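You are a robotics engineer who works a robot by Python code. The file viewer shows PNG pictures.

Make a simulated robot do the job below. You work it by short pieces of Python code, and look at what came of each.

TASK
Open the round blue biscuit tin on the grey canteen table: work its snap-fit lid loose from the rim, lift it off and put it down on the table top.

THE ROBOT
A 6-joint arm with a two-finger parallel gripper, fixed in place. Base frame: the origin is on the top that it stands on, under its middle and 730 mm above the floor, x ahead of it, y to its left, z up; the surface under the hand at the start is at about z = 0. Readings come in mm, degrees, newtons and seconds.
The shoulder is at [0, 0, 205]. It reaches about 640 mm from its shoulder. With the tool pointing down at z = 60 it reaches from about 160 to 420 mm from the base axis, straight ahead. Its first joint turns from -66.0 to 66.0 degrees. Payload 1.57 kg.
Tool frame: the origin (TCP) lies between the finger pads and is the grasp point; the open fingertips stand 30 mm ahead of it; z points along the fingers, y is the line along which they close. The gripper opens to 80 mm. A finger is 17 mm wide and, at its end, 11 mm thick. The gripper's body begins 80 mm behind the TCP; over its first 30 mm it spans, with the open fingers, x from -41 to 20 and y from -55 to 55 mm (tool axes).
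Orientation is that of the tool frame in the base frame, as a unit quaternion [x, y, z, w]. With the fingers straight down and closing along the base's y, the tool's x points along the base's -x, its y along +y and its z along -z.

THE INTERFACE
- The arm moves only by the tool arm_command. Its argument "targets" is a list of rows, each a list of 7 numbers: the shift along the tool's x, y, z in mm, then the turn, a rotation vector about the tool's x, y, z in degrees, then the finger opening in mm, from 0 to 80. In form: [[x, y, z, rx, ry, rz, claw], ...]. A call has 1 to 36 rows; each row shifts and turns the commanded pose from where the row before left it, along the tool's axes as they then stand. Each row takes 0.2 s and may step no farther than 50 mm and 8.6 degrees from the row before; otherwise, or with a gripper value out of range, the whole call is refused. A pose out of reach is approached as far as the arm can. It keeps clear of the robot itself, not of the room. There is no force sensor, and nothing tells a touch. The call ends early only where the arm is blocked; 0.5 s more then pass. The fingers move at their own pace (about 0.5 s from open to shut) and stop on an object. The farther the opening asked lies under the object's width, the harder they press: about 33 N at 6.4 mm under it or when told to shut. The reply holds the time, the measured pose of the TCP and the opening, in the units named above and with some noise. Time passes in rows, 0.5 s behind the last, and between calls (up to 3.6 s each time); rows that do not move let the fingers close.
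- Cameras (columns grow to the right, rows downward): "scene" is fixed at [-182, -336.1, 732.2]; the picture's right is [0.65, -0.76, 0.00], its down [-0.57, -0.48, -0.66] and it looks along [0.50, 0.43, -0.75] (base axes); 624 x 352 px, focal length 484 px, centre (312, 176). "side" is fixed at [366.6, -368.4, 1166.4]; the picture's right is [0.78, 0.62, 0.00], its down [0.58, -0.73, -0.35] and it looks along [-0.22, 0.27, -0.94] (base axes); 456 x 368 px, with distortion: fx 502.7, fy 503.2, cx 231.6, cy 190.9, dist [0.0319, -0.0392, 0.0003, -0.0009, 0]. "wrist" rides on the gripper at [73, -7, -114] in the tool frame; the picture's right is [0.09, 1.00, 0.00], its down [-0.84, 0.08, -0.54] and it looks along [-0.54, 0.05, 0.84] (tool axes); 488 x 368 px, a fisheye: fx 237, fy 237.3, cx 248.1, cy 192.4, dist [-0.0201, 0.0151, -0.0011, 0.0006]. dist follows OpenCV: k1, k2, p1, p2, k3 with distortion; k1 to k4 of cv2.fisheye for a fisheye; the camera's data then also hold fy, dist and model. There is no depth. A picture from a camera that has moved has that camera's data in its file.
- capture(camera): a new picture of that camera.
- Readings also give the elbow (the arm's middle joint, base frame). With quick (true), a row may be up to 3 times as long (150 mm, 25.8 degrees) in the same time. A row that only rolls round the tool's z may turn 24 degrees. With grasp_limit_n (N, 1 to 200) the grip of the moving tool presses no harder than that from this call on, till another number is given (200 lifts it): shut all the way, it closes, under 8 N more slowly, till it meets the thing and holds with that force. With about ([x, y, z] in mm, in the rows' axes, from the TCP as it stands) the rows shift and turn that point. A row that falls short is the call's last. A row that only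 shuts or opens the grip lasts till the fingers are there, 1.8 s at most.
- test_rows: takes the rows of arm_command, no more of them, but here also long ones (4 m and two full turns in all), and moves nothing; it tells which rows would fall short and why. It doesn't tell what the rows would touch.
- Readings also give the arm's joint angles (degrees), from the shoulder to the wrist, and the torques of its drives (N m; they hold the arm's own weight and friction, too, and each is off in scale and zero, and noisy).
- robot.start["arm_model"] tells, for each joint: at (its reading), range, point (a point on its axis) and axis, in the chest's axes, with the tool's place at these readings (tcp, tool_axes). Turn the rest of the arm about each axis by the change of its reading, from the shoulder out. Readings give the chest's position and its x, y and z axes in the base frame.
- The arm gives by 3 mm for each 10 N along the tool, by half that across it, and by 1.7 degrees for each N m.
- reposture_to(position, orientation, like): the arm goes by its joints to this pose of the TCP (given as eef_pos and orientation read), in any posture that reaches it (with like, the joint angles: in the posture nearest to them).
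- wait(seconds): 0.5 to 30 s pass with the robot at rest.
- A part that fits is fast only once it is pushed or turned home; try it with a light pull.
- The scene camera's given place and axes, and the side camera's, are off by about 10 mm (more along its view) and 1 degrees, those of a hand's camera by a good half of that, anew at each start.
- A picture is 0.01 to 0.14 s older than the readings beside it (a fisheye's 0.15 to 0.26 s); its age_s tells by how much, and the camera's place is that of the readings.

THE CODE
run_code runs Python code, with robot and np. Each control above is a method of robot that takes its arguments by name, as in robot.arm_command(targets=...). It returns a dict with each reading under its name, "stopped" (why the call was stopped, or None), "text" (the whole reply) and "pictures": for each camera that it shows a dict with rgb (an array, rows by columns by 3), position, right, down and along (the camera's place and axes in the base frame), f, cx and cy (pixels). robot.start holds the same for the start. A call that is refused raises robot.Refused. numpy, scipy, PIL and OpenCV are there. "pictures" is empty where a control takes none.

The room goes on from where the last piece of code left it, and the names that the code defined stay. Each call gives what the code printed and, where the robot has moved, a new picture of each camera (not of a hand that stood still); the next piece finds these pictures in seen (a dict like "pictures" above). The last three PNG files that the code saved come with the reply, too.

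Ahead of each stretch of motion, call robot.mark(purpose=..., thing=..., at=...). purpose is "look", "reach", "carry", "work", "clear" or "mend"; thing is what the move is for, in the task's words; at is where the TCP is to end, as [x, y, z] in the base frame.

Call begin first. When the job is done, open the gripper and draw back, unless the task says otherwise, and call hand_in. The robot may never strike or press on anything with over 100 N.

Request:
begin()

```text
The code runs in /workdir/runs/start0.
clock: 0.0
eef_pos: [280.4, 5.5, 241.6]
orientation: [0.001, 1.0, 0.001, 0.001]
opening: 80.2
joint angles: [-9.4, 16.3, 0.0, 69.1, 0.0, 94.5, 9.4]
joint torques: [0.22, -4.21, 0.09, -2.61, -0.4, -0.02, -0.01]
elbow: [83.1, 14.7, 414.2]
chest position: [0.4, 0.3, 204.6]
chest axes: [[1.0, 0.0004, 0.0], [-0.0004, 1.0, 0.0], [0.0, 0.0, 1.0]]
at 0 s; pictures: scene, wrist, side
```

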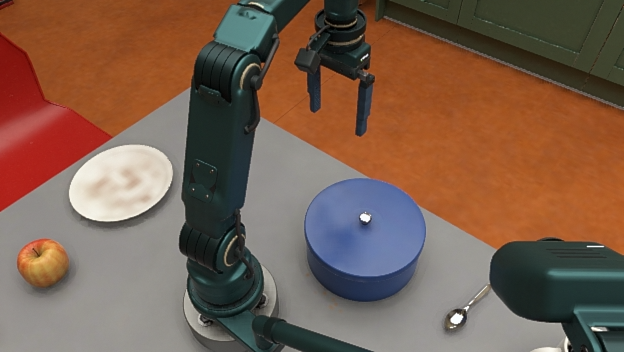

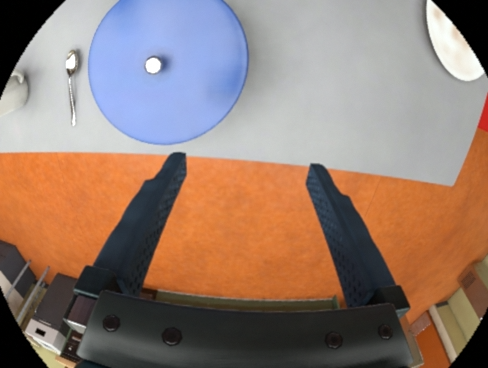

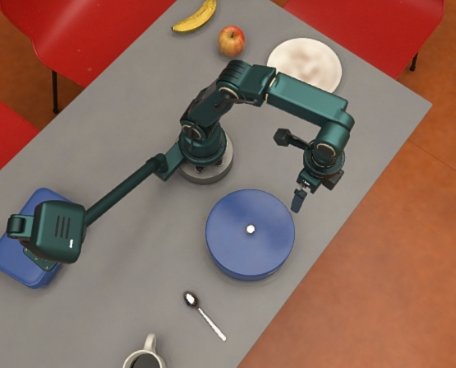

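```python
from PIL import Image
import cv2
s=robot.start
for k,v in s.items():
    if k not in('pictures',): print(k, v)
for c,p in s['pictures'].items():
    print(c,{k:v for k,v in p.items() if k!='rgb'})
def crop(p,box,sc,name):
    im=Image.fromarray(p['rgb']).crop(box); im=im.resize((im.width*sc,im.height*sc),Image.LANCZOS); im.save(name)
P=s['pictures']
crop(P['scene'],(280,160,460,320),6,'a.png')
crop(P['side'],(180,170,320,300),7,'b.png')
crop(P['wrist'],(60,0,280,180),5,'c.png')
```

```text
stopped None
text clock: 0.0
eef_pos: [280.4, 5.5, 241.6]
orientation: [0.001, 1.0, 0.001, 0.001]
opening: 80.2
joint angles: [-9.4, 16.3, 0.0, 69.1, 0.0, 94.5, 9.4]
joint torques: [0.22, -4.21, 0.09, -2.61, -0.4, -0.02, -0.01]
elbow: [83.1, 14.7, 414.2]
chest position: [0.4, 0.3, 204.6]
chest axes: [[1.0, 0.0004, 0.0], [-0.0004, 1.0, 0.0], [0.0, 0.0, 1.0]]
clock 0.0
eef_pos [280.4, 5.5, 241.6]
orientation [0.001, 1.0, 0.001, 0.001]
opening 80.2
joint angles [-9.4, 16.3, 0.0, 69.1, 0.0, 94.5, 9.4]
joint torques [0.22, -4.21, 0.09, -2.61, -0.4, -0.02, -0.01]
elbow [83.1, 14.7, 414.2]
chest position [0.4, 0.3, 204.6]
chest axes [[1.0, 0.0004, 0.0], [-0.0004, 1.0, 0.0], [0.0, 0.0, 1.0]]
arm_model {'at': [-9.37, 16.32, 0.0, 69.11, -0.01, 94.54, 9.39], 'range': [[-64.0, 64.0], [-84.0, 118.0], [0.0, 0.0], [2.0, 147.0], [-164.0, 164.0], [-115.0, 115.0], [-172.0, 172.0]], 'point': [[0.0, 0.0, -105.0], [0.0, 0.0, 0.0], [18.9, 3.1, 65.3], [85.1, 14.0, 211.1], [144.1, 23.8, 239.4], [279.9, 5.2, 249.9], [279.9, 5.2, 190.9]], 'axis': [[0.0, 0.0, -1.0], [-0.1628, 0.9867, 0.0], [0.0, 0.0, 0.0], [-0.1628, 0.9867, 0.0], [0.9835, 0.1623, 0.0797], [-0.1628, 0.9867, -0.0002], [0.0006, -0.0001, -1.0]], 'slides': [False, False, False, False, False, False, False], 'tcp': [280.0, 5.2, 35.9], 'tool_axes':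 [[-1.0, 0.0004, -0.0006], [0.0004, 1.0, -0.0001], [0.0006, -0.0001, -1.0]]}
scene {'position': array([-182. , -336.1,  732.2]), 'right': array([ 0.6455, -0.7638,  0.    ]), 'down': array([-0.5731, -0.4844, -0.661 ]), 'along': array([ 0.5049,  0.4267, -0.7504]), 'f': 483.6, 'cx': 312.0, 'cy': 176.0, 'age_s': 0.087}
wrist {'position': array([207. ,  -1.4, 353.7]), 'right': array([-9.260e-02,  9.957e-01,  2.000e-04]), 'down': array([0.8361, 0.0778, 0.543 ]), 'along': array([ 0.5407,  0.0505, -0.8398]), 'f': 237.0, 'cx': 248.1, 'cy': 192.4, 'fy': 237.3, 'dist': array([-0.0201,  0.0151, -0.0011,  0.0006]), 'model': 'fisheye', 'age_s': 0.191}
side {'position': array([ 366.6, -368.4, 1166.4]), 'right': array([0.7827, 0.6224, 0.    ]), 'down': array([ 0.5835, -0.7339, -0.3477]), 'along': array([-0.2164,  0.2721, -0.9376]), 'f': 502.7, 'cx': 231.6, 'cy': 190.9, 'fy': 503.2, 'dist': array([ 0.0319, -0.0392,  0.0003, -0.0009,  0.    ]), 'model': 'radial', 'age_s': 0.1}
at 0 s; pictures: a.png, b.png, c.png
```

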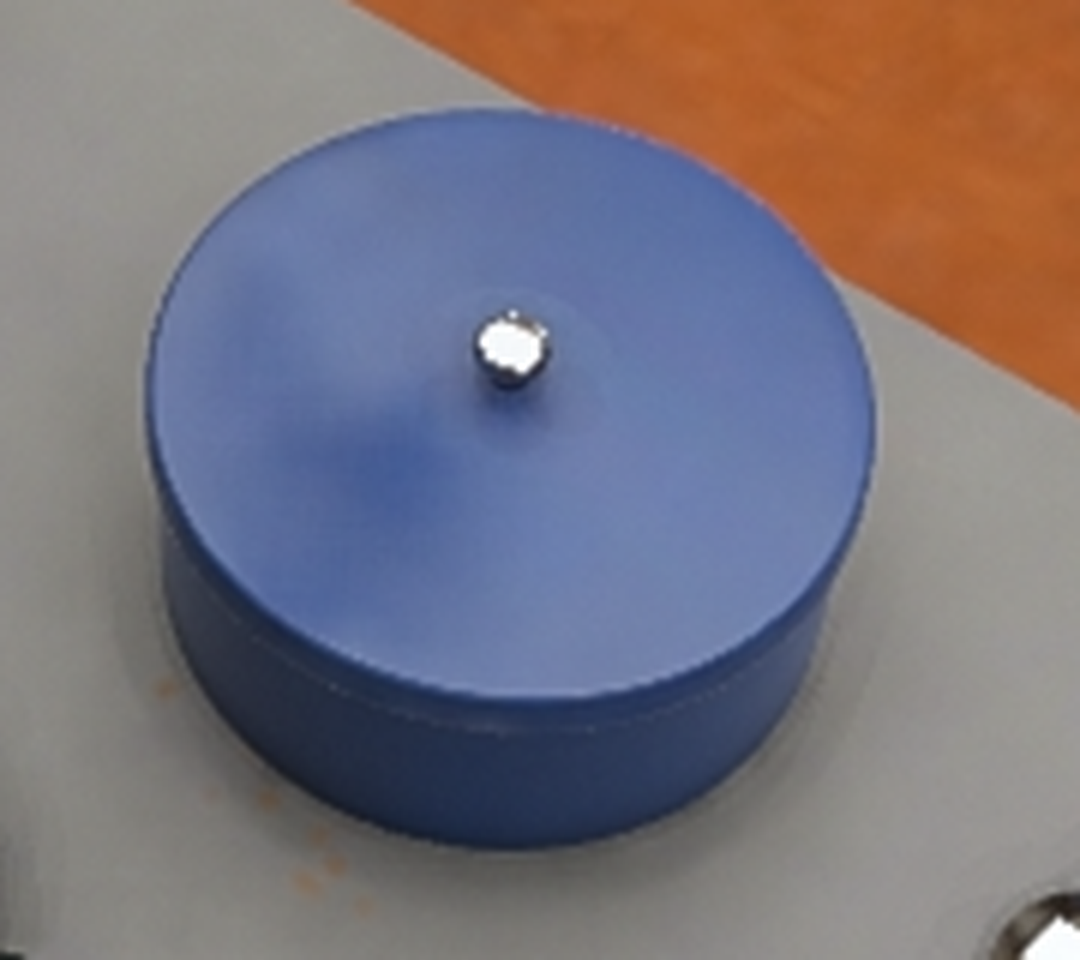

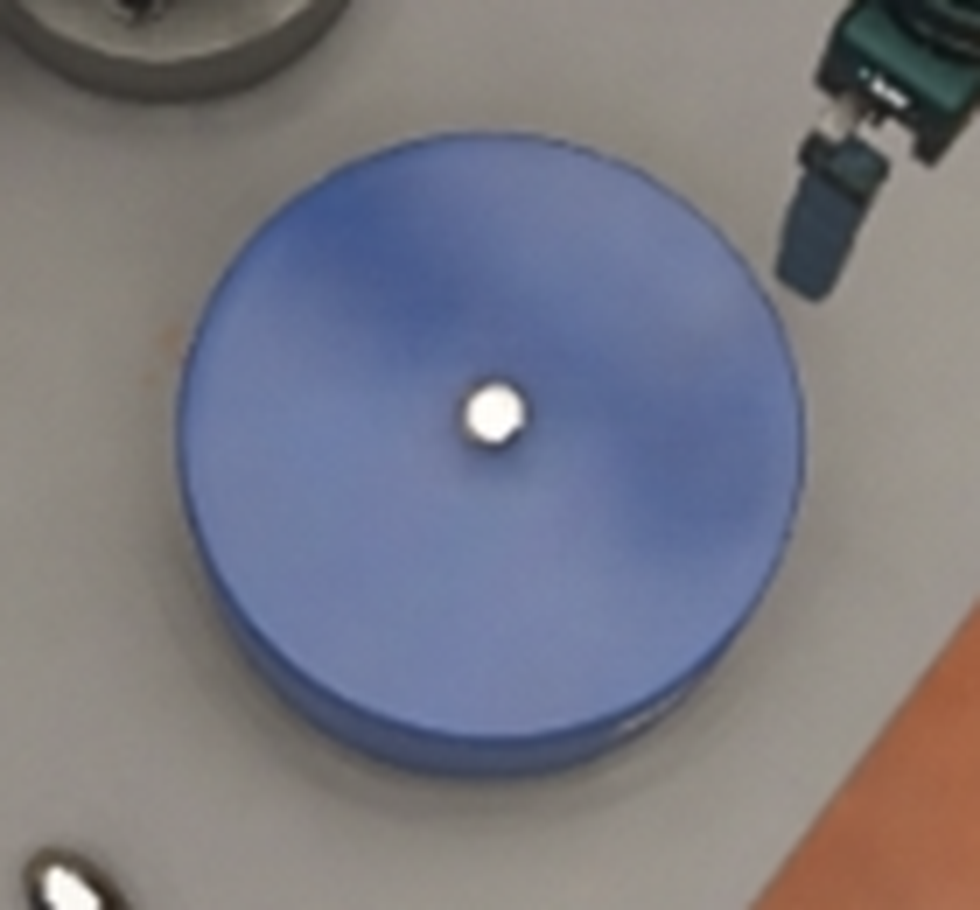

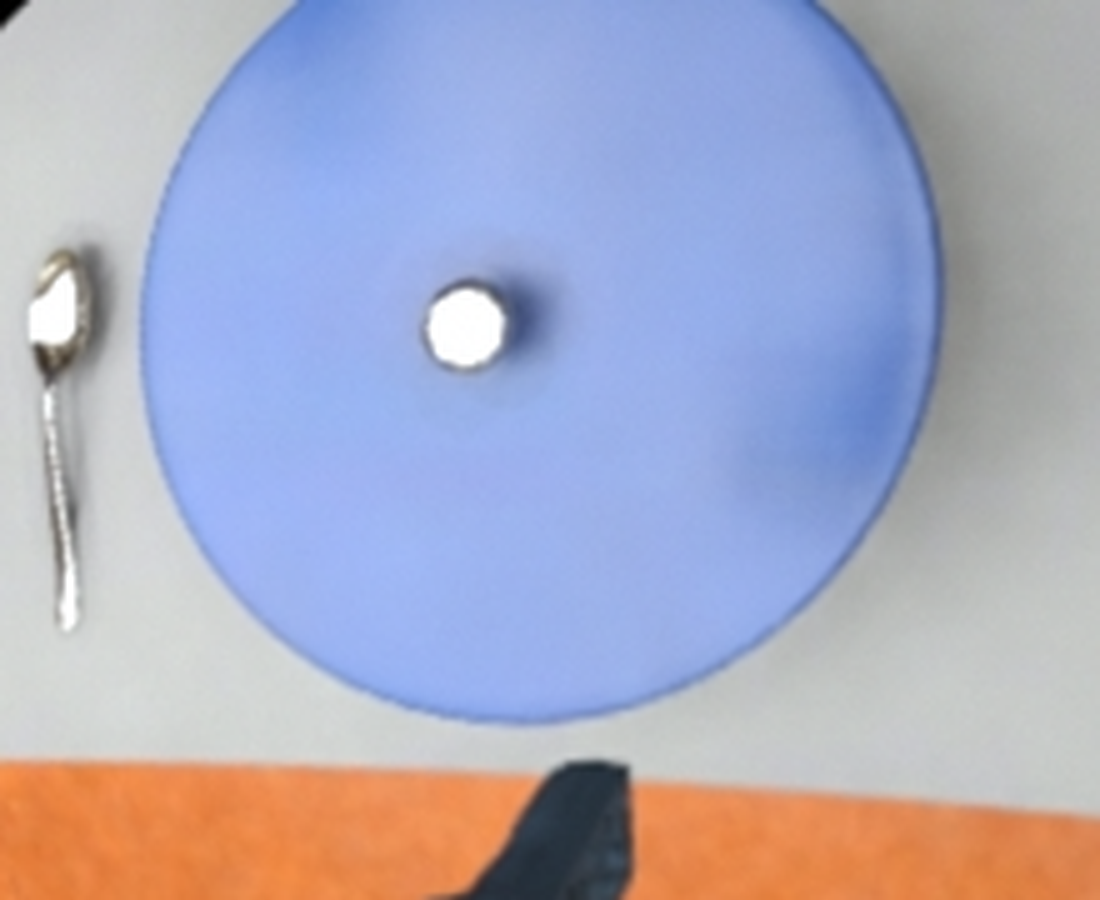

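```python
from scipy.optimize import least_squares
from scipy.spatial.transform import Rotation as R
def ray(p,u,v):
    K=np.array([[p['f'],0,p['cx']],[0,p.get('fy',p['f']),p['cy']],[0,0,1.]])
    pt=np.array([[[u,v]]],float)
    m=p.get('model')
    if m=='fisheye': x,y=cv2.fisheye.undistortPoints(pt,K,np.array(p['dist'],float))[0,0]
    elif m=='radial': x,y=cv2.undistortPoints(pt,K,np.array(p['dist'],float))[0,0]
    else: x,y=(u-p['cx'])/p['f'],(v-p['cy'])/p['f']
    d=x*np.array(p['right'])+y*np.array(p['down'])+np.array(p['along'])
    return np.array(p['position'],float),d/np.linalg.norm(d)
def proj(p,X):
    X=np.atleast_2d(np.array(X,float))-p['position']
    c=np.stack([X@p['right'],X@p['down'],X@p['along']],1)
    K=np.array([[p['f'],0,p['cx']],[0,p.get('fy',p['f']),p['cy']],[0,0,1.]])
    m=p.get('model')
    if m=='fisheye': return cv2.fisheye.projectPoints(c[None],np.zeros(3),np.zeros(3),K,np.array(p['dist'],float))[0][0]
    d=np.array(p['dist'],float) if m=='radial' else np.zeros(5)
    return cv2.projectPoints(c,np.zeros(3),np.zeros(3),K,d)[0][:,0]
def onz(p,u,v,z):
    o,d=ray(p,u,v); return o+d*(z-o[2])/d[2]
def tri(rs):
    A=np.zeros((3,3));b=np.zeros(3)
    for o,d in rs:
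        M=np.eye(3)-np.outer(d,d);A+=M;b+=M@o
    X=np.linalg.solve(A,b)
    return X,[np.linalg.norm(np.cross(X-o,d)) for o,d in rs]
kn={'scene':(280+512/6-.5,160+347/6-.5),'side':(180+495/7-.5,170+413/7-.5),'wrist':(60+466/5-.5,326/5-.5)}
rs={c:ray(P[c],*kn[c]) for c in kn}
print(tri(list(rs.values())))
for a,b in (('scene','side'),('scene','wrist'),('side','wrist')): print(a,b,tri([rs[a],rs[b]]))
edge={'scene':[(280+x/6-.5,160+y/6-.5) for x,y in [(147,385),(190,252),(300,150),(480,107),(650,132),(790,230),(876,420),(830,553),(700,660),(540,698),(380,673),(230,572)]],
'side':[(180+x/7-.5,170+y/7-.5) for x,y in [(178,430),(225,275),(340,168),(490,130),(660,182),(770,300),(805,440),(750,610),(640,705),(490,738),(330,695),(220,578)]],
'wrist':[(60+x/5-.5,y/5-.5) for x,y in [(298,2),(190,135),(141,330),(190,535),(330,672),(520,724),(700,682),(860,548),(943,290),(900,110),(815,2)]]}
def circ(pts):
    pts=np.array(pts)[:,:2]
    r=least_squares(lambda q:np.linalg.norm(pts-q[:2],axis=1)-q[2],[*pts.mean(0),90]); return r.x,np.std(r.fun)
for z in (60,70,80,90,100):
    for c in edge: print(z,c,circ([onz(P[c],u,v,z) for u,v in edge[c]]))
bot=[(280+x/6-.5,160+y/6-.5) for x,y in [(168,600),(230,725),(350,815),(510,851),(660,818),(770,730),(815,650)]]
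print('bottom',circ([onz(P['scene'],u,v,0) for u,v in bot]))
```

```text
(array([ 215.31897872, -103.42737824,  114.84257507]), [np.float64(5.229407821974358), np.float64(6.290875183570947), np.float64(5.728273675932328)])
scene side (array([ 211.76885381, -109.94722118,  128.664035  ]), [np.float64(0.35658053926821687), np.float64(0.356580539268181)])
scene wrist (array([ 219.76875768, -101.75810499,  110.87685782]), [np.float64(3.858282552679084), np.float64(3.858282552679127)])
side wrist (array([ 212.66681723, -102.6138902 ,  105.48785627]), [np.float64(4.567972622100085), np.float64(4.567972622100038)])
60 scene (array([247.46272734, -90.22133939, 102.72402085]), np.float64(0.9008897620766053))
60 side (array([203.23468965, -96.44504539, 102.07232292]), np.float64(0.39366115462651374))
60 wrist (array([ 218.17318844, -111.66564328,  110.74789179]), np.float64(0.41857880433779504))
70 scene (array([241.07381441, -93.8791594 , 101.1958444 ]), np.float64(0.8874876531495469))
70 side (array([204.71123801, -98.90306197, 101.14976035]), np.float64(0.39010311816025495))
70 wrist (array([ 217.79275982, -107.91128021,  106.97710896]), np.float64(0.40432688726807287))
80 scene (array([234.68490147, -97.5369794 ,  99.66766795]), np.float64(0.8740855442224988))
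80 side (array([ 206.18778637, -101.36107855,  100.22719778]), np.float64(0.38654508169400925))
80 wrist (array([ 217.4123312 , -104.15691714,  103.20632612]), np.float64(0.3900749701983462))
90 scene (array([ 228.29598854, -101.1947994 ,   98.1394915 ]), np.float64(0.860683435295445))
90 side (array([ 207.66433472, -103.81909514,   99.3046352 ]), np.float64(0.38298704522773935))
90 wrist (array([ 217.03190259, -100.40255407,   99.43554329]), np.float64(0.37582305312862285))
100 scene (array([ 221.90707561, -104.8526194 ,   96.61131505]), np.float64(0.8472813263683993))
100 side (array([ 209.14088308, -106.27711172,   98.38207263]), np.float64(0.37942900876149943))
100 wrist (array([216.65147397, -96.64819101,  95.66476046]), np.float64(0.361571136058901))
bottom (array([ 231.7159656 , -100.65557894,   96.99598793]), np.float64(0.4463137668410738))
at 0 s; pictures: none, as the robot has not moved
```

```python
def ortho(p,z,name=None,x0=-200,x1=450,y0=-450,y1=550,sc=1):
    xs=np.arange(x1,x0,-1/sc); ys=np.arange(y1,y0,-1/sc)
    X,Y=np.meshgrid(xs,ys,indexing='ij')
    uv=proj(p,np.stack([X.ravel(),Y.ravel(),np.full(X.size,z)],1)).reshape(*X.shape,2).astype(np.float32)
    im=cv2.remap(p['rgb'],uv[...,0],uv[...,1],cv2.INTER_CUBIC)
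    for x in range(int(np.ceil(x0/100))*100,x1,100):
        r=int((x1-x)*sc); cv2.line(im,(0,r),(im.shape[1],r),(255,255,0),1); cv2.putText(im,f'x{x}',(2,r-2),0,.4,(255,255,255))
    for y in range(int(np.ceil(y0/100))*100,y1,100):
        c=int((y1-y)*sc); cv2.line(im,(c,0),(c,im.shape[0]),(255,255,0),1); cv2.putText(im,f'y{y}',(c+2,12),0,.4,(255,255,255))
    if name: Image.fromarray(im).save(name)
    return im
ortho(P['side'],0,'a.png');ortho(P['scene'],0,'b.png');ortho(P['wrist'],0,'c.png')
```

```text
at 0 s; pictures: a.png, b.png, c.png
```

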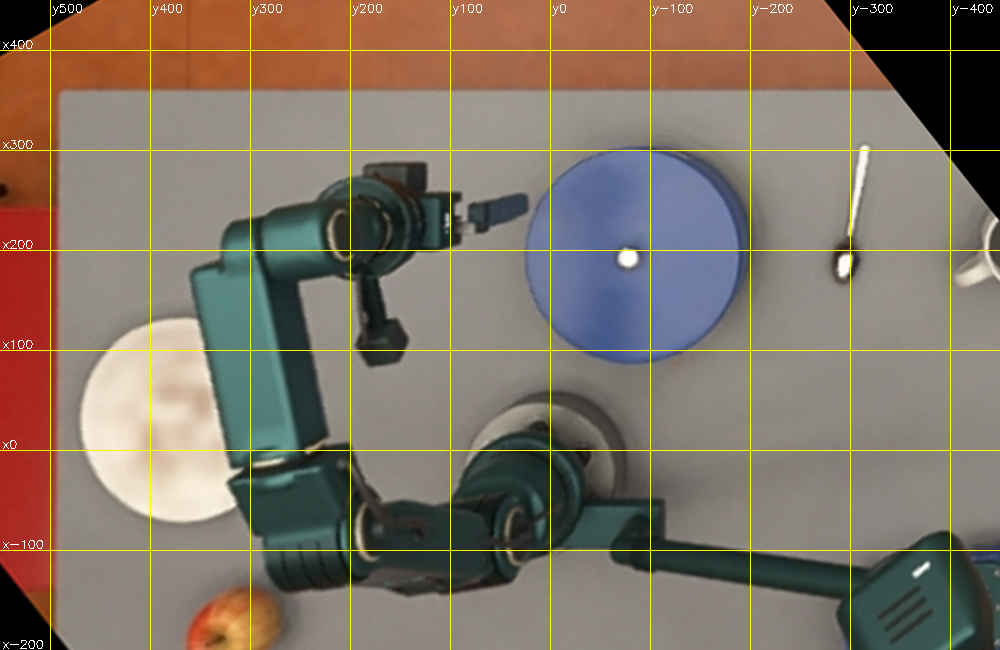

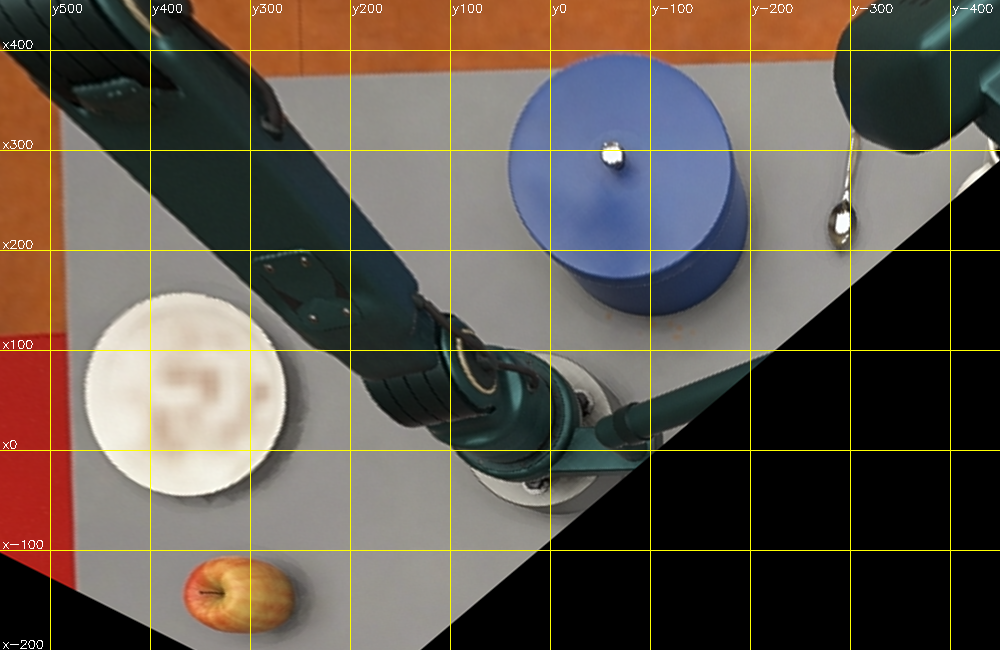

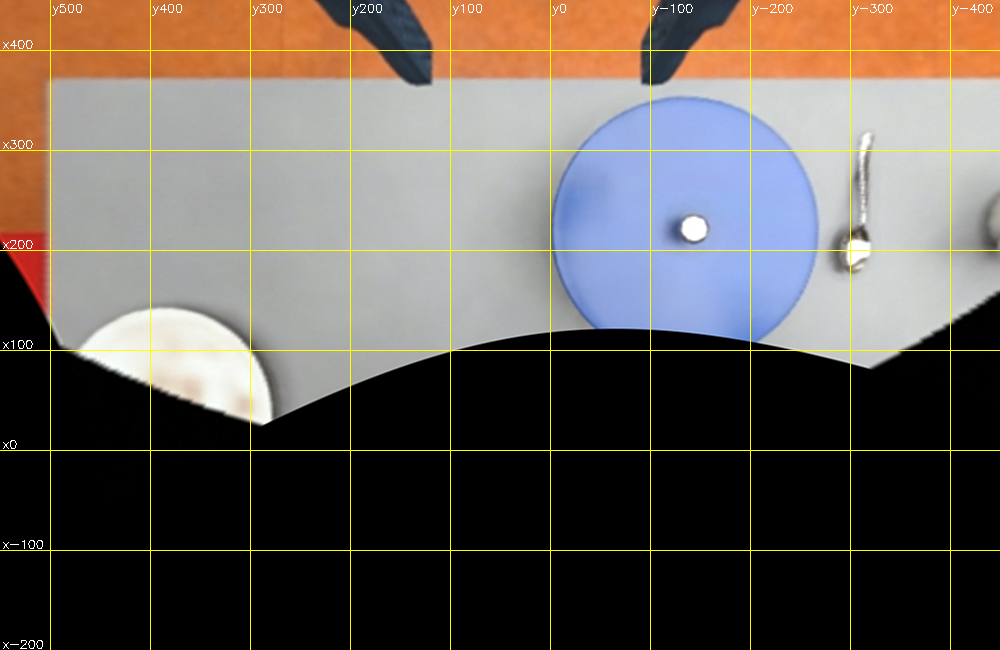

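```python
cmd={'p':np.array([280.3,5.4,241.3]),'R':R.from_quat([0,1,0,0]),'g':80.}
DOWN=R.from_quat([0,1,0,0])
def rows_for(poses):
    p,Rr=cmd['p'].copy(),cmd['R']; rows=[]
    for q,Q,g in poses:
        rows.append([*map(float,Rr.inv().apply(q-p)),*map(float,(Rr.inv()*Q).as_rotvec(degrees=True)),float(g)])
        p,Rr=np.array(q,float),Q
    return rows
def show(r):
    print({k:r[k] for k in ('clock','eef_pos','orientation','opening','joint angles','joint torques','stopped')})
log=[]
def run(poses,**kw):
    r=robot.arm_command(targets=rows_for(poses),**kw)
    cmd['p'],cmd['R'],cmd['g']=np.array(poses[-1][0],float),poses[-1][1],poses[-1][2]
    show(r); print('  cmd',cmd['p'].round(1),'err',(np.array(r['eef_pos'])-cmd['p']).round(1),'rot err',(R.from_quat(r['orientation'])*cmd['R'].inv()).as_rotvec(degrees=True).round(2))
    log.append(r); return r
def line(q,n,g=None,Q=None,p0=None,Q0=None,g0=None,ease=True):
    p0=cmd['p'] if p0 is None else np.array(p0,float); Q0=cmd['R'] if Q0 is None else Q0; g0=cmd['g'] if g0 is None else g0
    g=g0 if g is None else g; Q=Q0 if Q is None else Q; q=np.array(q,float); out=[]
    for i in range(1,n+1):
        t=i/n; t=t*t*(3-2*t) if ease else t
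        out.append((p0+(q-p0)*t,Q0*R.from_rotvec((Q0.inv()*Q).as_rotvec()*t),g0+(g-g0)*t))
    return out
robot.mark(purpose='reach',thing='knob of the biscuit tin lid',at=[216,-101,122])
poses=line([216,-101,168],8)
poses=[(p,Q,46.) for p,Q,g in poses]
r=run(poses)
P1={c:robot.capture(camera=c)['pictures'][c] for c in('wrist','scene','side')}
crop(P1['wrist'],(150,60,350,260),5,'a.png')
crop(P1['scene'],(280,120,460,320),5,'b.png')
```

```text
{'clock': 2.1, 'eef_pos': [215.7, -101.4, 168.3], 'orientation': [0.001, 1.0, 0.002, 0.001], 'opening': 46.2, 'joint angles': [15.4, 5.9, 0.0, 104.9, 0.1, 69.2, -15.5], 'joint torques': [-0.07, -3.82, 0.13, -2.39, -0.48, -0.12, 0.04], 'stopped': None}
  cmd [ 216. -101.  168.] err [-0.3 -0.4  0.3] rot err [ 0.23 -0.11 -0.11]
at 2 s; pictures: scene, wrist, side, a.png, b.png
```

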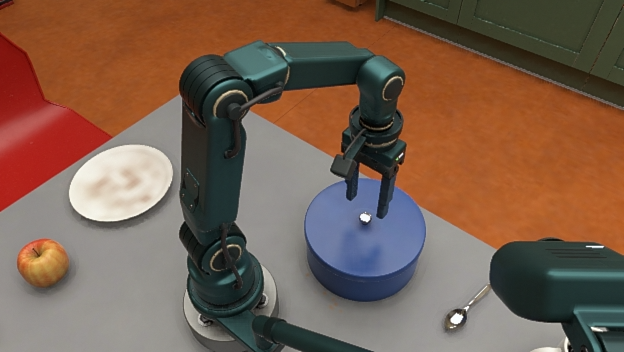

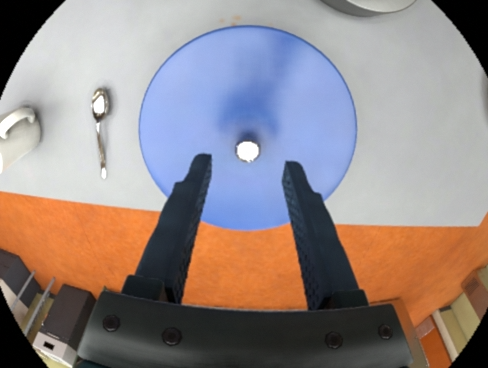

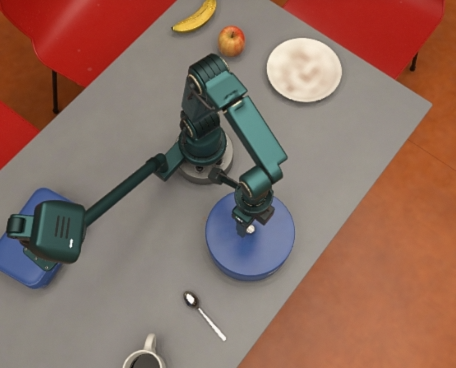

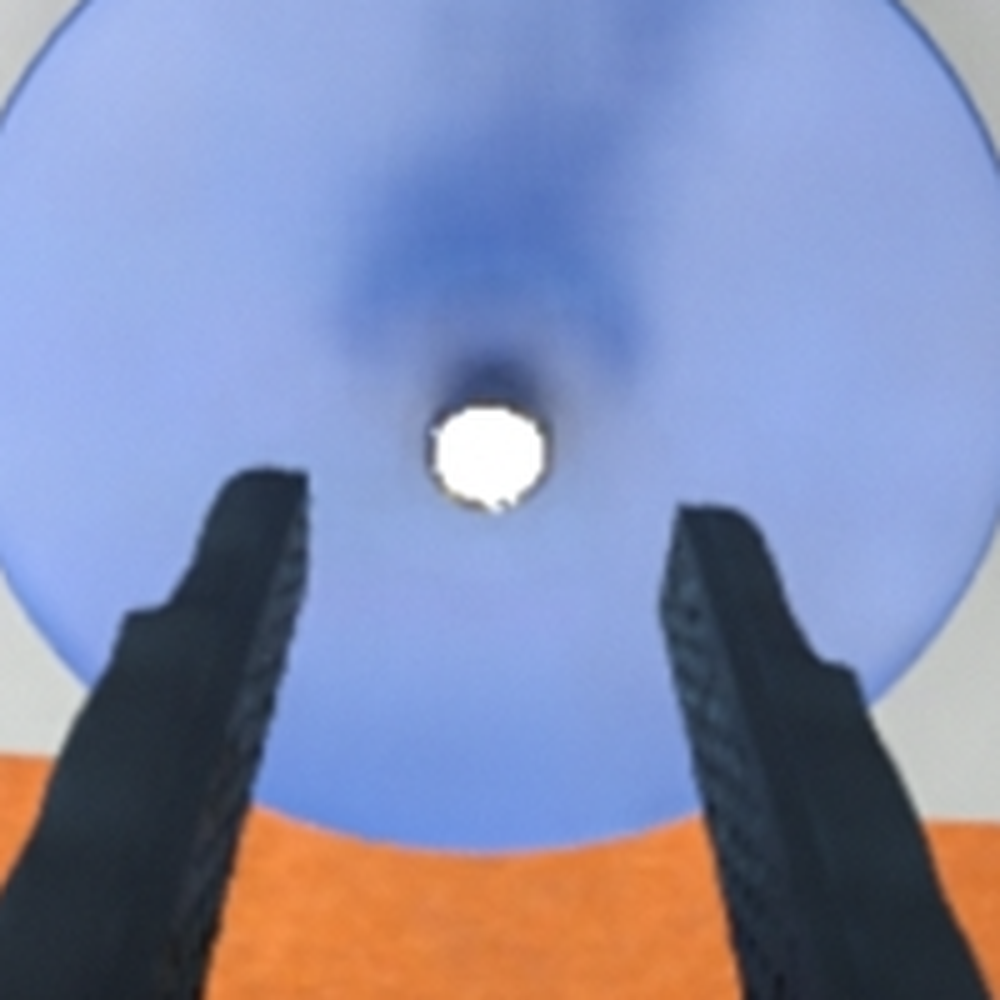

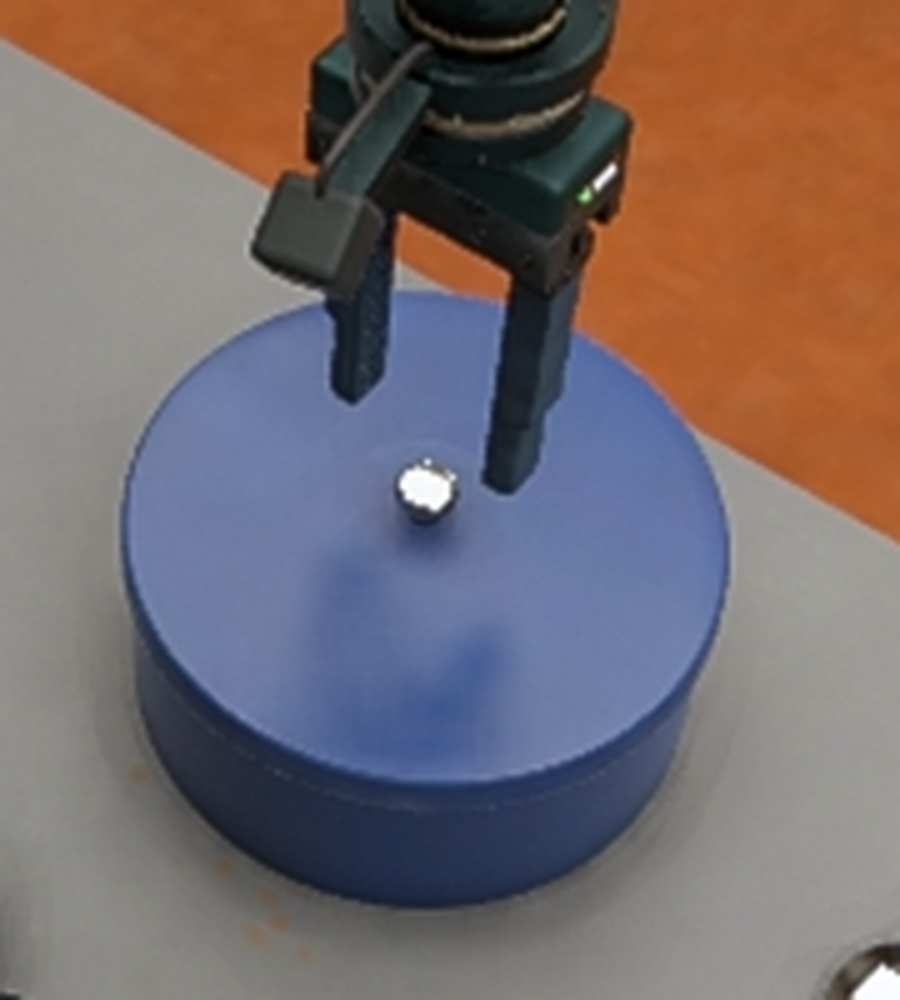

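```python
from scipy.ndimage import map_coordinates, gaussian_filter
def blue(p):
    a=p['rgb'].astype(float); return (a[...,2]-a[...,0])
def lid_edges(p,c,rad,z):
    B=blue(p); V=p['rgb'].astype(float)[...,2]; out=[]
    for th in np.radians(np.arange(0,360,4)):
        rr=np.arange(rad-10,rad+10,.2)
        uv=proj(p,np.stack([c[0]+rr*np.cos(th),c[1]+rr*np.sin(th),np.full(len(rr),z)],1))
        if uv.min()<2 or uv[:,0].max()>B.shape[1]-3 or uv[:,1].max()>B.shape[0]-3: continue
        b=map_coordinates(B,[uv[:,1],uv[:,0]],order=1); v=map_coordinates(V,[uv[:,1],uv[:,0]],order=1)
        if v.min()<95 and v[:10].mean()<150: continue
        hi,lo=b[:25].mean(),b[-15:].mean()
        if hi<45 or abs(lo)>20 or v[-15:].mean()<120: continue
        idx=np.where(b>(hi+lo)/2)[0][-1]; out.append(uv[idx])
    return np.array(out)
W0,W1=P['wrist'],P1['wrist']
e0=lid_edges(W0,(217,-100.4),99.4,90); e1=lid_edges(W1,(216,-101),99,90)
print(len(e0),len(e1))
for z in (80,85,88,90,92,95):
    print(z,circ([onz(W0,*u,z) for u in e0]),circ([onz(W1,*u,z) for u in e1]))
k1=(150+489/5-.5,60+457/5-.5)
print('knob',tri([ray(W0,*kn['wrist']),ray(W1,*k1)]))
for z in(104,108,112): print(z,onz(W1,*k1,z),np.linalg.norm(onz(W1,150+427/5,60+455/5,z)-onz(W1,150+551/5,60+455/5,z)))
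# fingertips
tcp=np.array(r['eef_pos'])
for nm,uv in (('Lin',(150+306/5-.5,60+473/5-.5)),('Rin',(150+680/5-.5,60+507/5-.5)),('Rin far',(150+659/5-.5,60+603/5-.5))):
    print(nm,onz(W1,*uv,tcp[2]-30)-tcp)
im=cv2.resize(W1['rgb'],None,fx=3,fy=3,interpolation=cv2.INTER_CUBIC)
for u in e1: cv2.circle(im,(int(u[0]*3+1.5),int(u[1]*3+1.5)),2,(255,0,0),-1)
for sx in(-8.5,8.5):
  for sy in(-23.1,23.1):
    u=proj(W1,tcp+[sx,sy,-30])[0]; cv2.circle(im,(int(u[0]*3+1.5),int(u[1]*3+1.5)),2,(0,255,0),-1)
Image.fromarray(im[:800,300:1200]).save('a.png')
S=P1['scene']
for sy in(-28.6,28.6): print((proj(S,tcp+[0,sy,-30])[0]+.5-[280,120])*5)
```

```text
68 63
80 (array([ 217.327972  , -104.46757947,  103.30438546]), np.float64(0.13335656119163944)) (array([ 220.33722763, -101.34102767,  104.33908034]), np.float64(0.13286166042150566))
85 (array([ 217.13929878, -102.5847227 ,  101.41720268]), np.float64(0.1309203799495609)) (array([ 218.43355612, -101.5095806 ,  101.73710826]), np.float64(0.12954840205687812))
88 (array([ 217.02609485, -101.45500864,  100.28489301]), np.float64(0.12945867120430607)) (array([ 217.29135321, -101.61071236,  100.17592501]), np.float64(0.12756044703810074))
90 (array([ 216.95062556, -100.70186593,   99.53001989]), np.float64(0.12848419870747466)) (array([ 216.52988461, -101.67813353,   99.13513618]), np.float64(0.12623514369225147))
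92 (array([216.87515627, -99.94872322,  98.77514678]), np.float64(0.12750972621064088)) (array([ 215.768416  , -101.7455547 ,   98.09434735]), np.float64(0.1249098403464041))
95 (array([216.76195234, -98.81900916,  97.64283711]), np.float64(0.12604801746538843)) (array([ 214.62621309, -101.84668645,   96.5331641 ]), np.float64(0.12292188532762456))
knob (array([ 217.23117506, -101.36079259,  105.6248765 ]), [np.float64(0.28387620401998354), np.float64(0.28387620401994695)])
104 [ 218.1535601  -101.47485595  104.        ] 19.97445577615414
108 [ 216.47302616 -101.62500086  108.        ] 19.521776891708715
112 [ 214.79249222 -101.77514577  112.        ] 19.069098007263307
Lin [ -7.67417573 -25.13832048 -30.        ]
Rin [ -7.38105068  24.66610272 -30.        ]
Rin far [  7.53629162  24.24452151 -30.        ]
[489.42916535 495.88857533]
[339.69457902 400.73265594]
at 2 s; pictures: a.png
```

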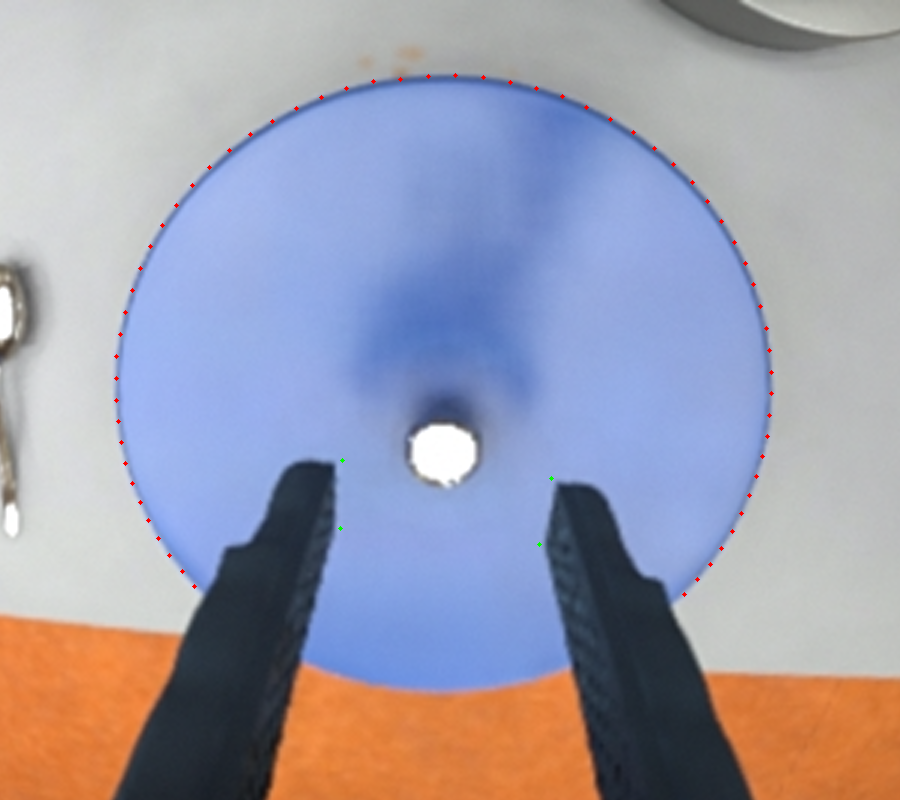

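```python
def ecol(p,u,v0,v1):
    a=p['rgb'].astype(float); f=a[v0:v1,u,2]
    hi,lo=f[:4].mean(),f[-4:].mean(); m=(hi+lo)/2
    i=np.where(f>m)[0][-1]; return v0+i+(f[i]-m)/(f[i]-f[i+1])
def table_edge(p,ys):
    out=[]
    for y in ys:
        u,v=proj(p,[371,y,0])[0]; u=int(round(u)); v=int(round(v))
        out.append((u,ecol(p,u,v-8,v+9)))
    return out
t0=table_edge(W0,[-330,-300,-270,-240,-30,0,30,60,200,250]); t1=table_edge(W1,[-420,-390,-360,-330,80,120,160,200,250])
for z in(-10,-5,0,5):
    a=np.array([onz(W0,*u,z) for u in t0]); b=np.array([onz(W1,*u,z) for u in t1])
    print(z,np.polyfit(a[:,1],a[:,0],1),np.polyfit(b[:,1],b[:,0],1))
crop(W0,(150,135,350,205),7,'a.png'); crop(W1,(150,135,350,205),7,'b.png')
```

```text
-10 [9.76105316e-05 3.76812572e+02] [-2.51254051e-03  3.80207333e+02]
-5 [9.76105316e-05 3.74478060e+02] [-2.51254051e-03  3.76137127e+02]
0 [9.76105316e-05 3.72143548e+02] [-2.51254051e-03  3.72066922e+02]
5 [9.76105316e-05 3.69809035e+02] [-2.51254051e-03  3.67996716e+02]
at 2 s; pictures: a.png, b.png
```

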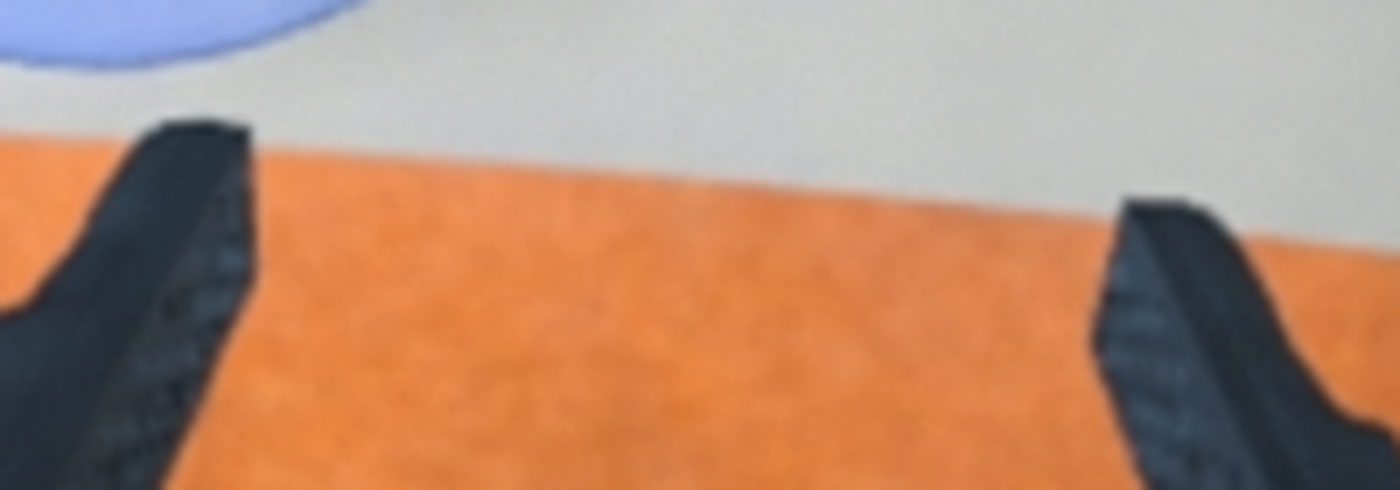

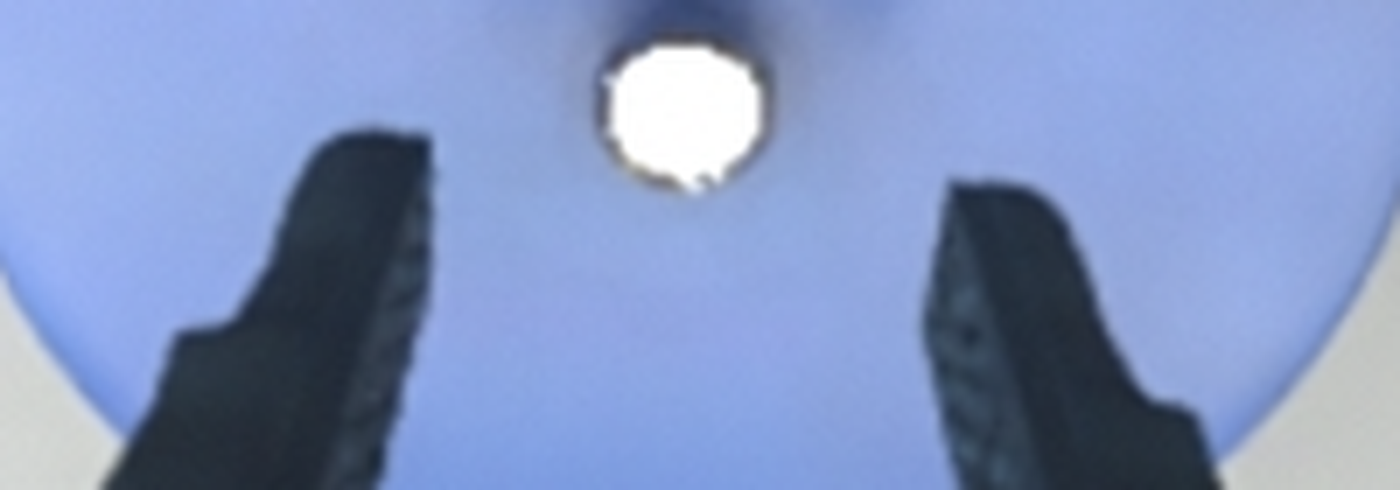

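```python
def pix(x,y): return (150+x/7-.5,135+y/7-.5)
for W,t,a,b in ((W0,np.array(s['eef_pos']),pix(250,128),pix(1124,200)),(W1,tcp,pix(431,136),pix(949,183))):
    A,B=onz(W,*a,t[2]-30)-t,onz(W,*b,t[2]-30)-t; print(A,B,B[1]-A[1])
robot.mark(purpose='reach',thing='knob of the biscuit tin lid',at=[217.2,-101.2,121])
r=run(line([217.3,-101.0,121],6))
P2={c:robot.capture(camera=c)['pictures'][c] for c in('wrist','scene','side')}
crop(P2['wrist'],(180,110,320,230),7,'a.png')
crop(P2['scene'],(320,170,420,260),10,'b.png')
```

```text
[ -9.25127815 -42.92087626 -30.        ] [ -9.41711221  41.39520108 -30.        ] 84.3160773490914
[ -7.81632777 -24.89394846 -30.        ] [ -7.53699842  24.3454217  -30.        ] 49.23937015924227
{'clock': 3.7, 'eef_pos': [216.8, -102.5, 120.2], 'orientation': [0.001, 1.0, 0.001, 0.001], 'opening': 46.2, 'joint angles': [15.5, 10.3, 0.0, 114.0, 0.0, 55.7, -15.5], 'joint torques': [0.37, -3.16, 0.09, -2.2, -0.36, -0.12, -0.02], 'stopped': None}
  cmd [ 217.3 -101.   121. ] err [-0.5 -1.5 -0.8] rot err [ 0.11 -0.11 -0.11]
at 4 s; pictures: scene, wrist, side, a.png, b.png
```

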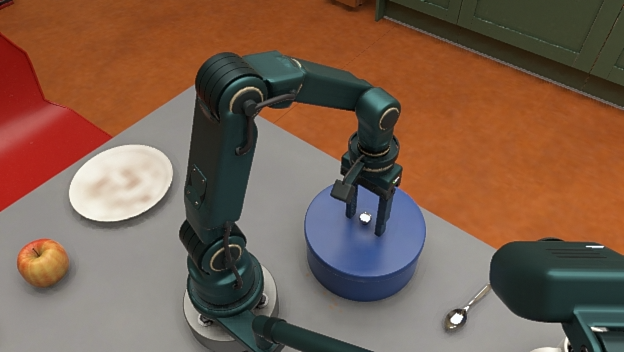

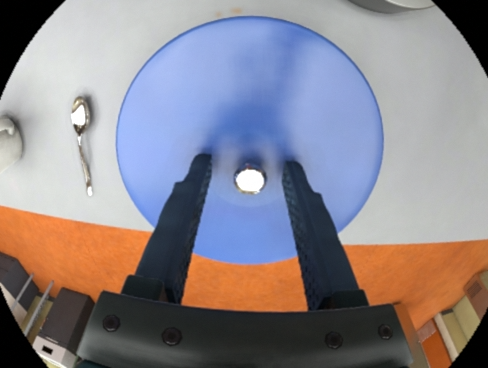

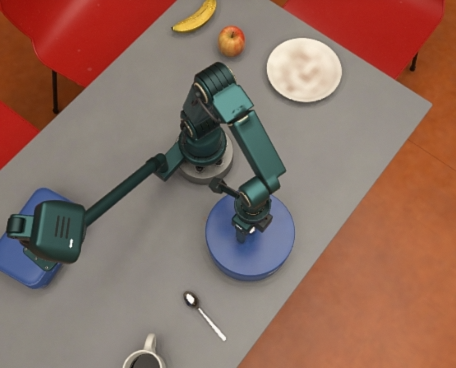

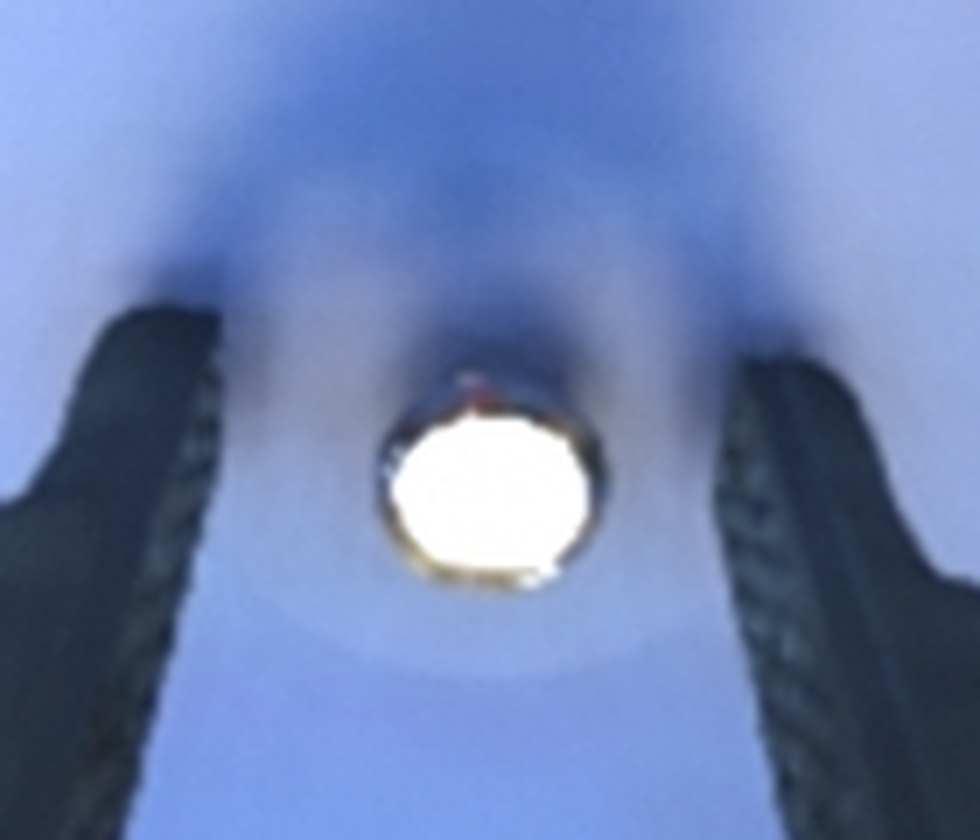

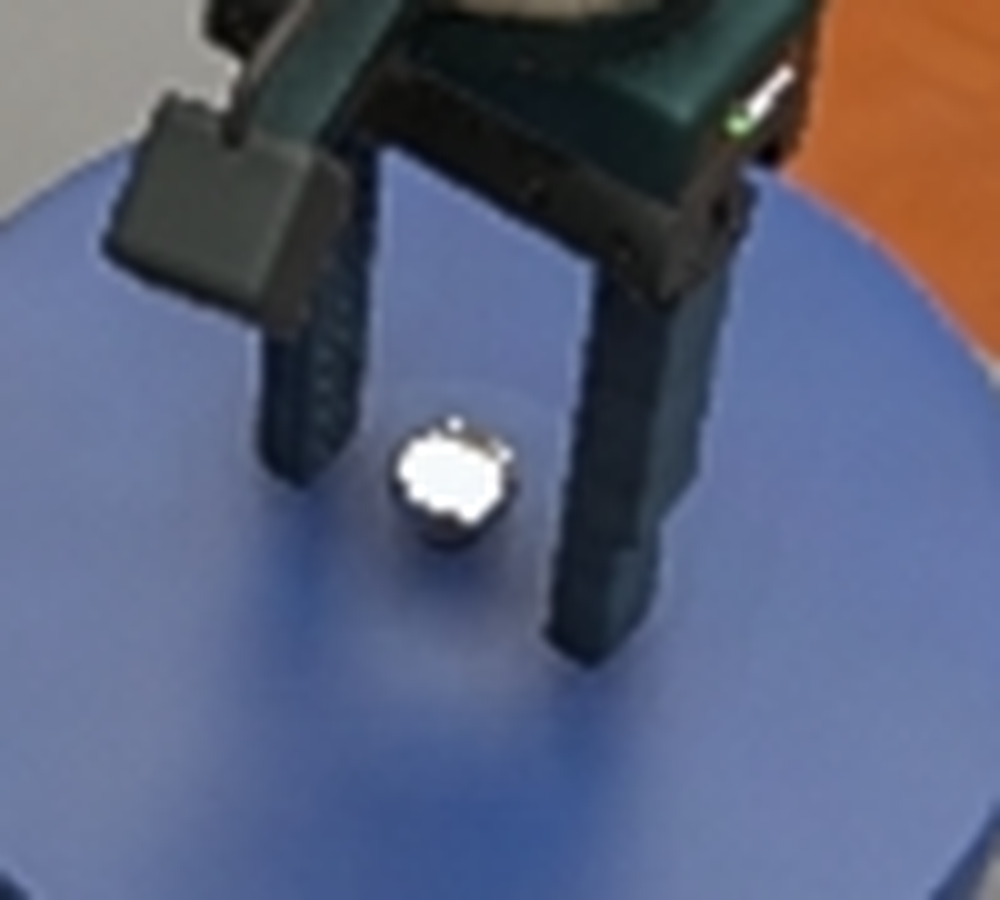

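```python
W2=P2['wrist']
k2=(180+492/7-.5,110+493/7-.5)
print(tri([ray(W0,*kn['wrist']),ray(W1,*k1),ray(W2,*k2)]))
e2=lid_edges(W2,(217,-101.5),100,88)
for z in (85,88,90): print(z,circ([onz(W2,*u,z) for u in e2]))
for z in(102,106): print(onz(W2,*k2,z),np.linalg.norm(onz(W2,180+377/7,110+480/7,z)-onz(W2,180+608/7,110+480/7,z)))
print('base near', onz(W2,180+492/7-.5,110+368/7-.5,89), 'ring far',onz(W2,180+480/7-.5,110+680/7-.5,89))
```

```text
(array([ 216.92891053, -100.53820553,  107.34359325]), [np.float64(0.07703147662302574), np.float64(1.072045459652315), np.float64(1.0047085945669434)])
85 (array([220.23315574, -99.29239391, 103.30795243]), np.float64(0.14392300038098788))
88 (array([218.71750306, -99.45044066, 101.2431699 ]), np.float64(0.14104645806824645))
90 (array([217.70706794, -99.55580517,  99.86664822]), np.float64(0.139128763193085))
[220.15549729 -99.21998078 102.        ] 21.308773210135662
[217.87884824 -99.45980104 106.        ] 20.668389342062454
base near [213.59527364 -99.77544534  89.        ] ring far [251.00992791 -97.50328718  89.        ]
at 4 s; pictures: none, as the robot has not moved
```

```python
robot.mark(purpose='reach',thing='knob of the biscuit tin lid',at=[217.3,-100.5,121])
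p=np.array([217.4,-100.2,121.])
r=run([(p,DOWN,24.),(p,DOWN,0.),(p,DOWN,0.)])
P3={c:robot.capture(camera=c)['pictures'][c] for c in('wrist','scene','side')}
crop(P3['wrist'],(180,110,320,230),7,'a.png')
crop(P3['scene'],(280,160,460,320),6,'b.png')
```

```text
{'clock': 4.7, 'eef_pos': [216.9, -100.2, 120.5], 'orientation': [0.001, 1.0, 0.002, 0.001], 'opening': 20.0, 'joint angles': [15.4, 10.1, 0.0, 114.3, 0.1, 55.6, -15.4], 'joint torques': [0.17, -3.47, 0.06, -2.45, -0.48, -0.09, 0.07], 'stopped': None}
  cmd [ 217.4 -100.2  121. ] err [-0.5  0.  -0.5] rot err [ 0.23 -0.11 -0.11]
at 5 s; pictures: scene, wrist, side, a.png, b.png
```

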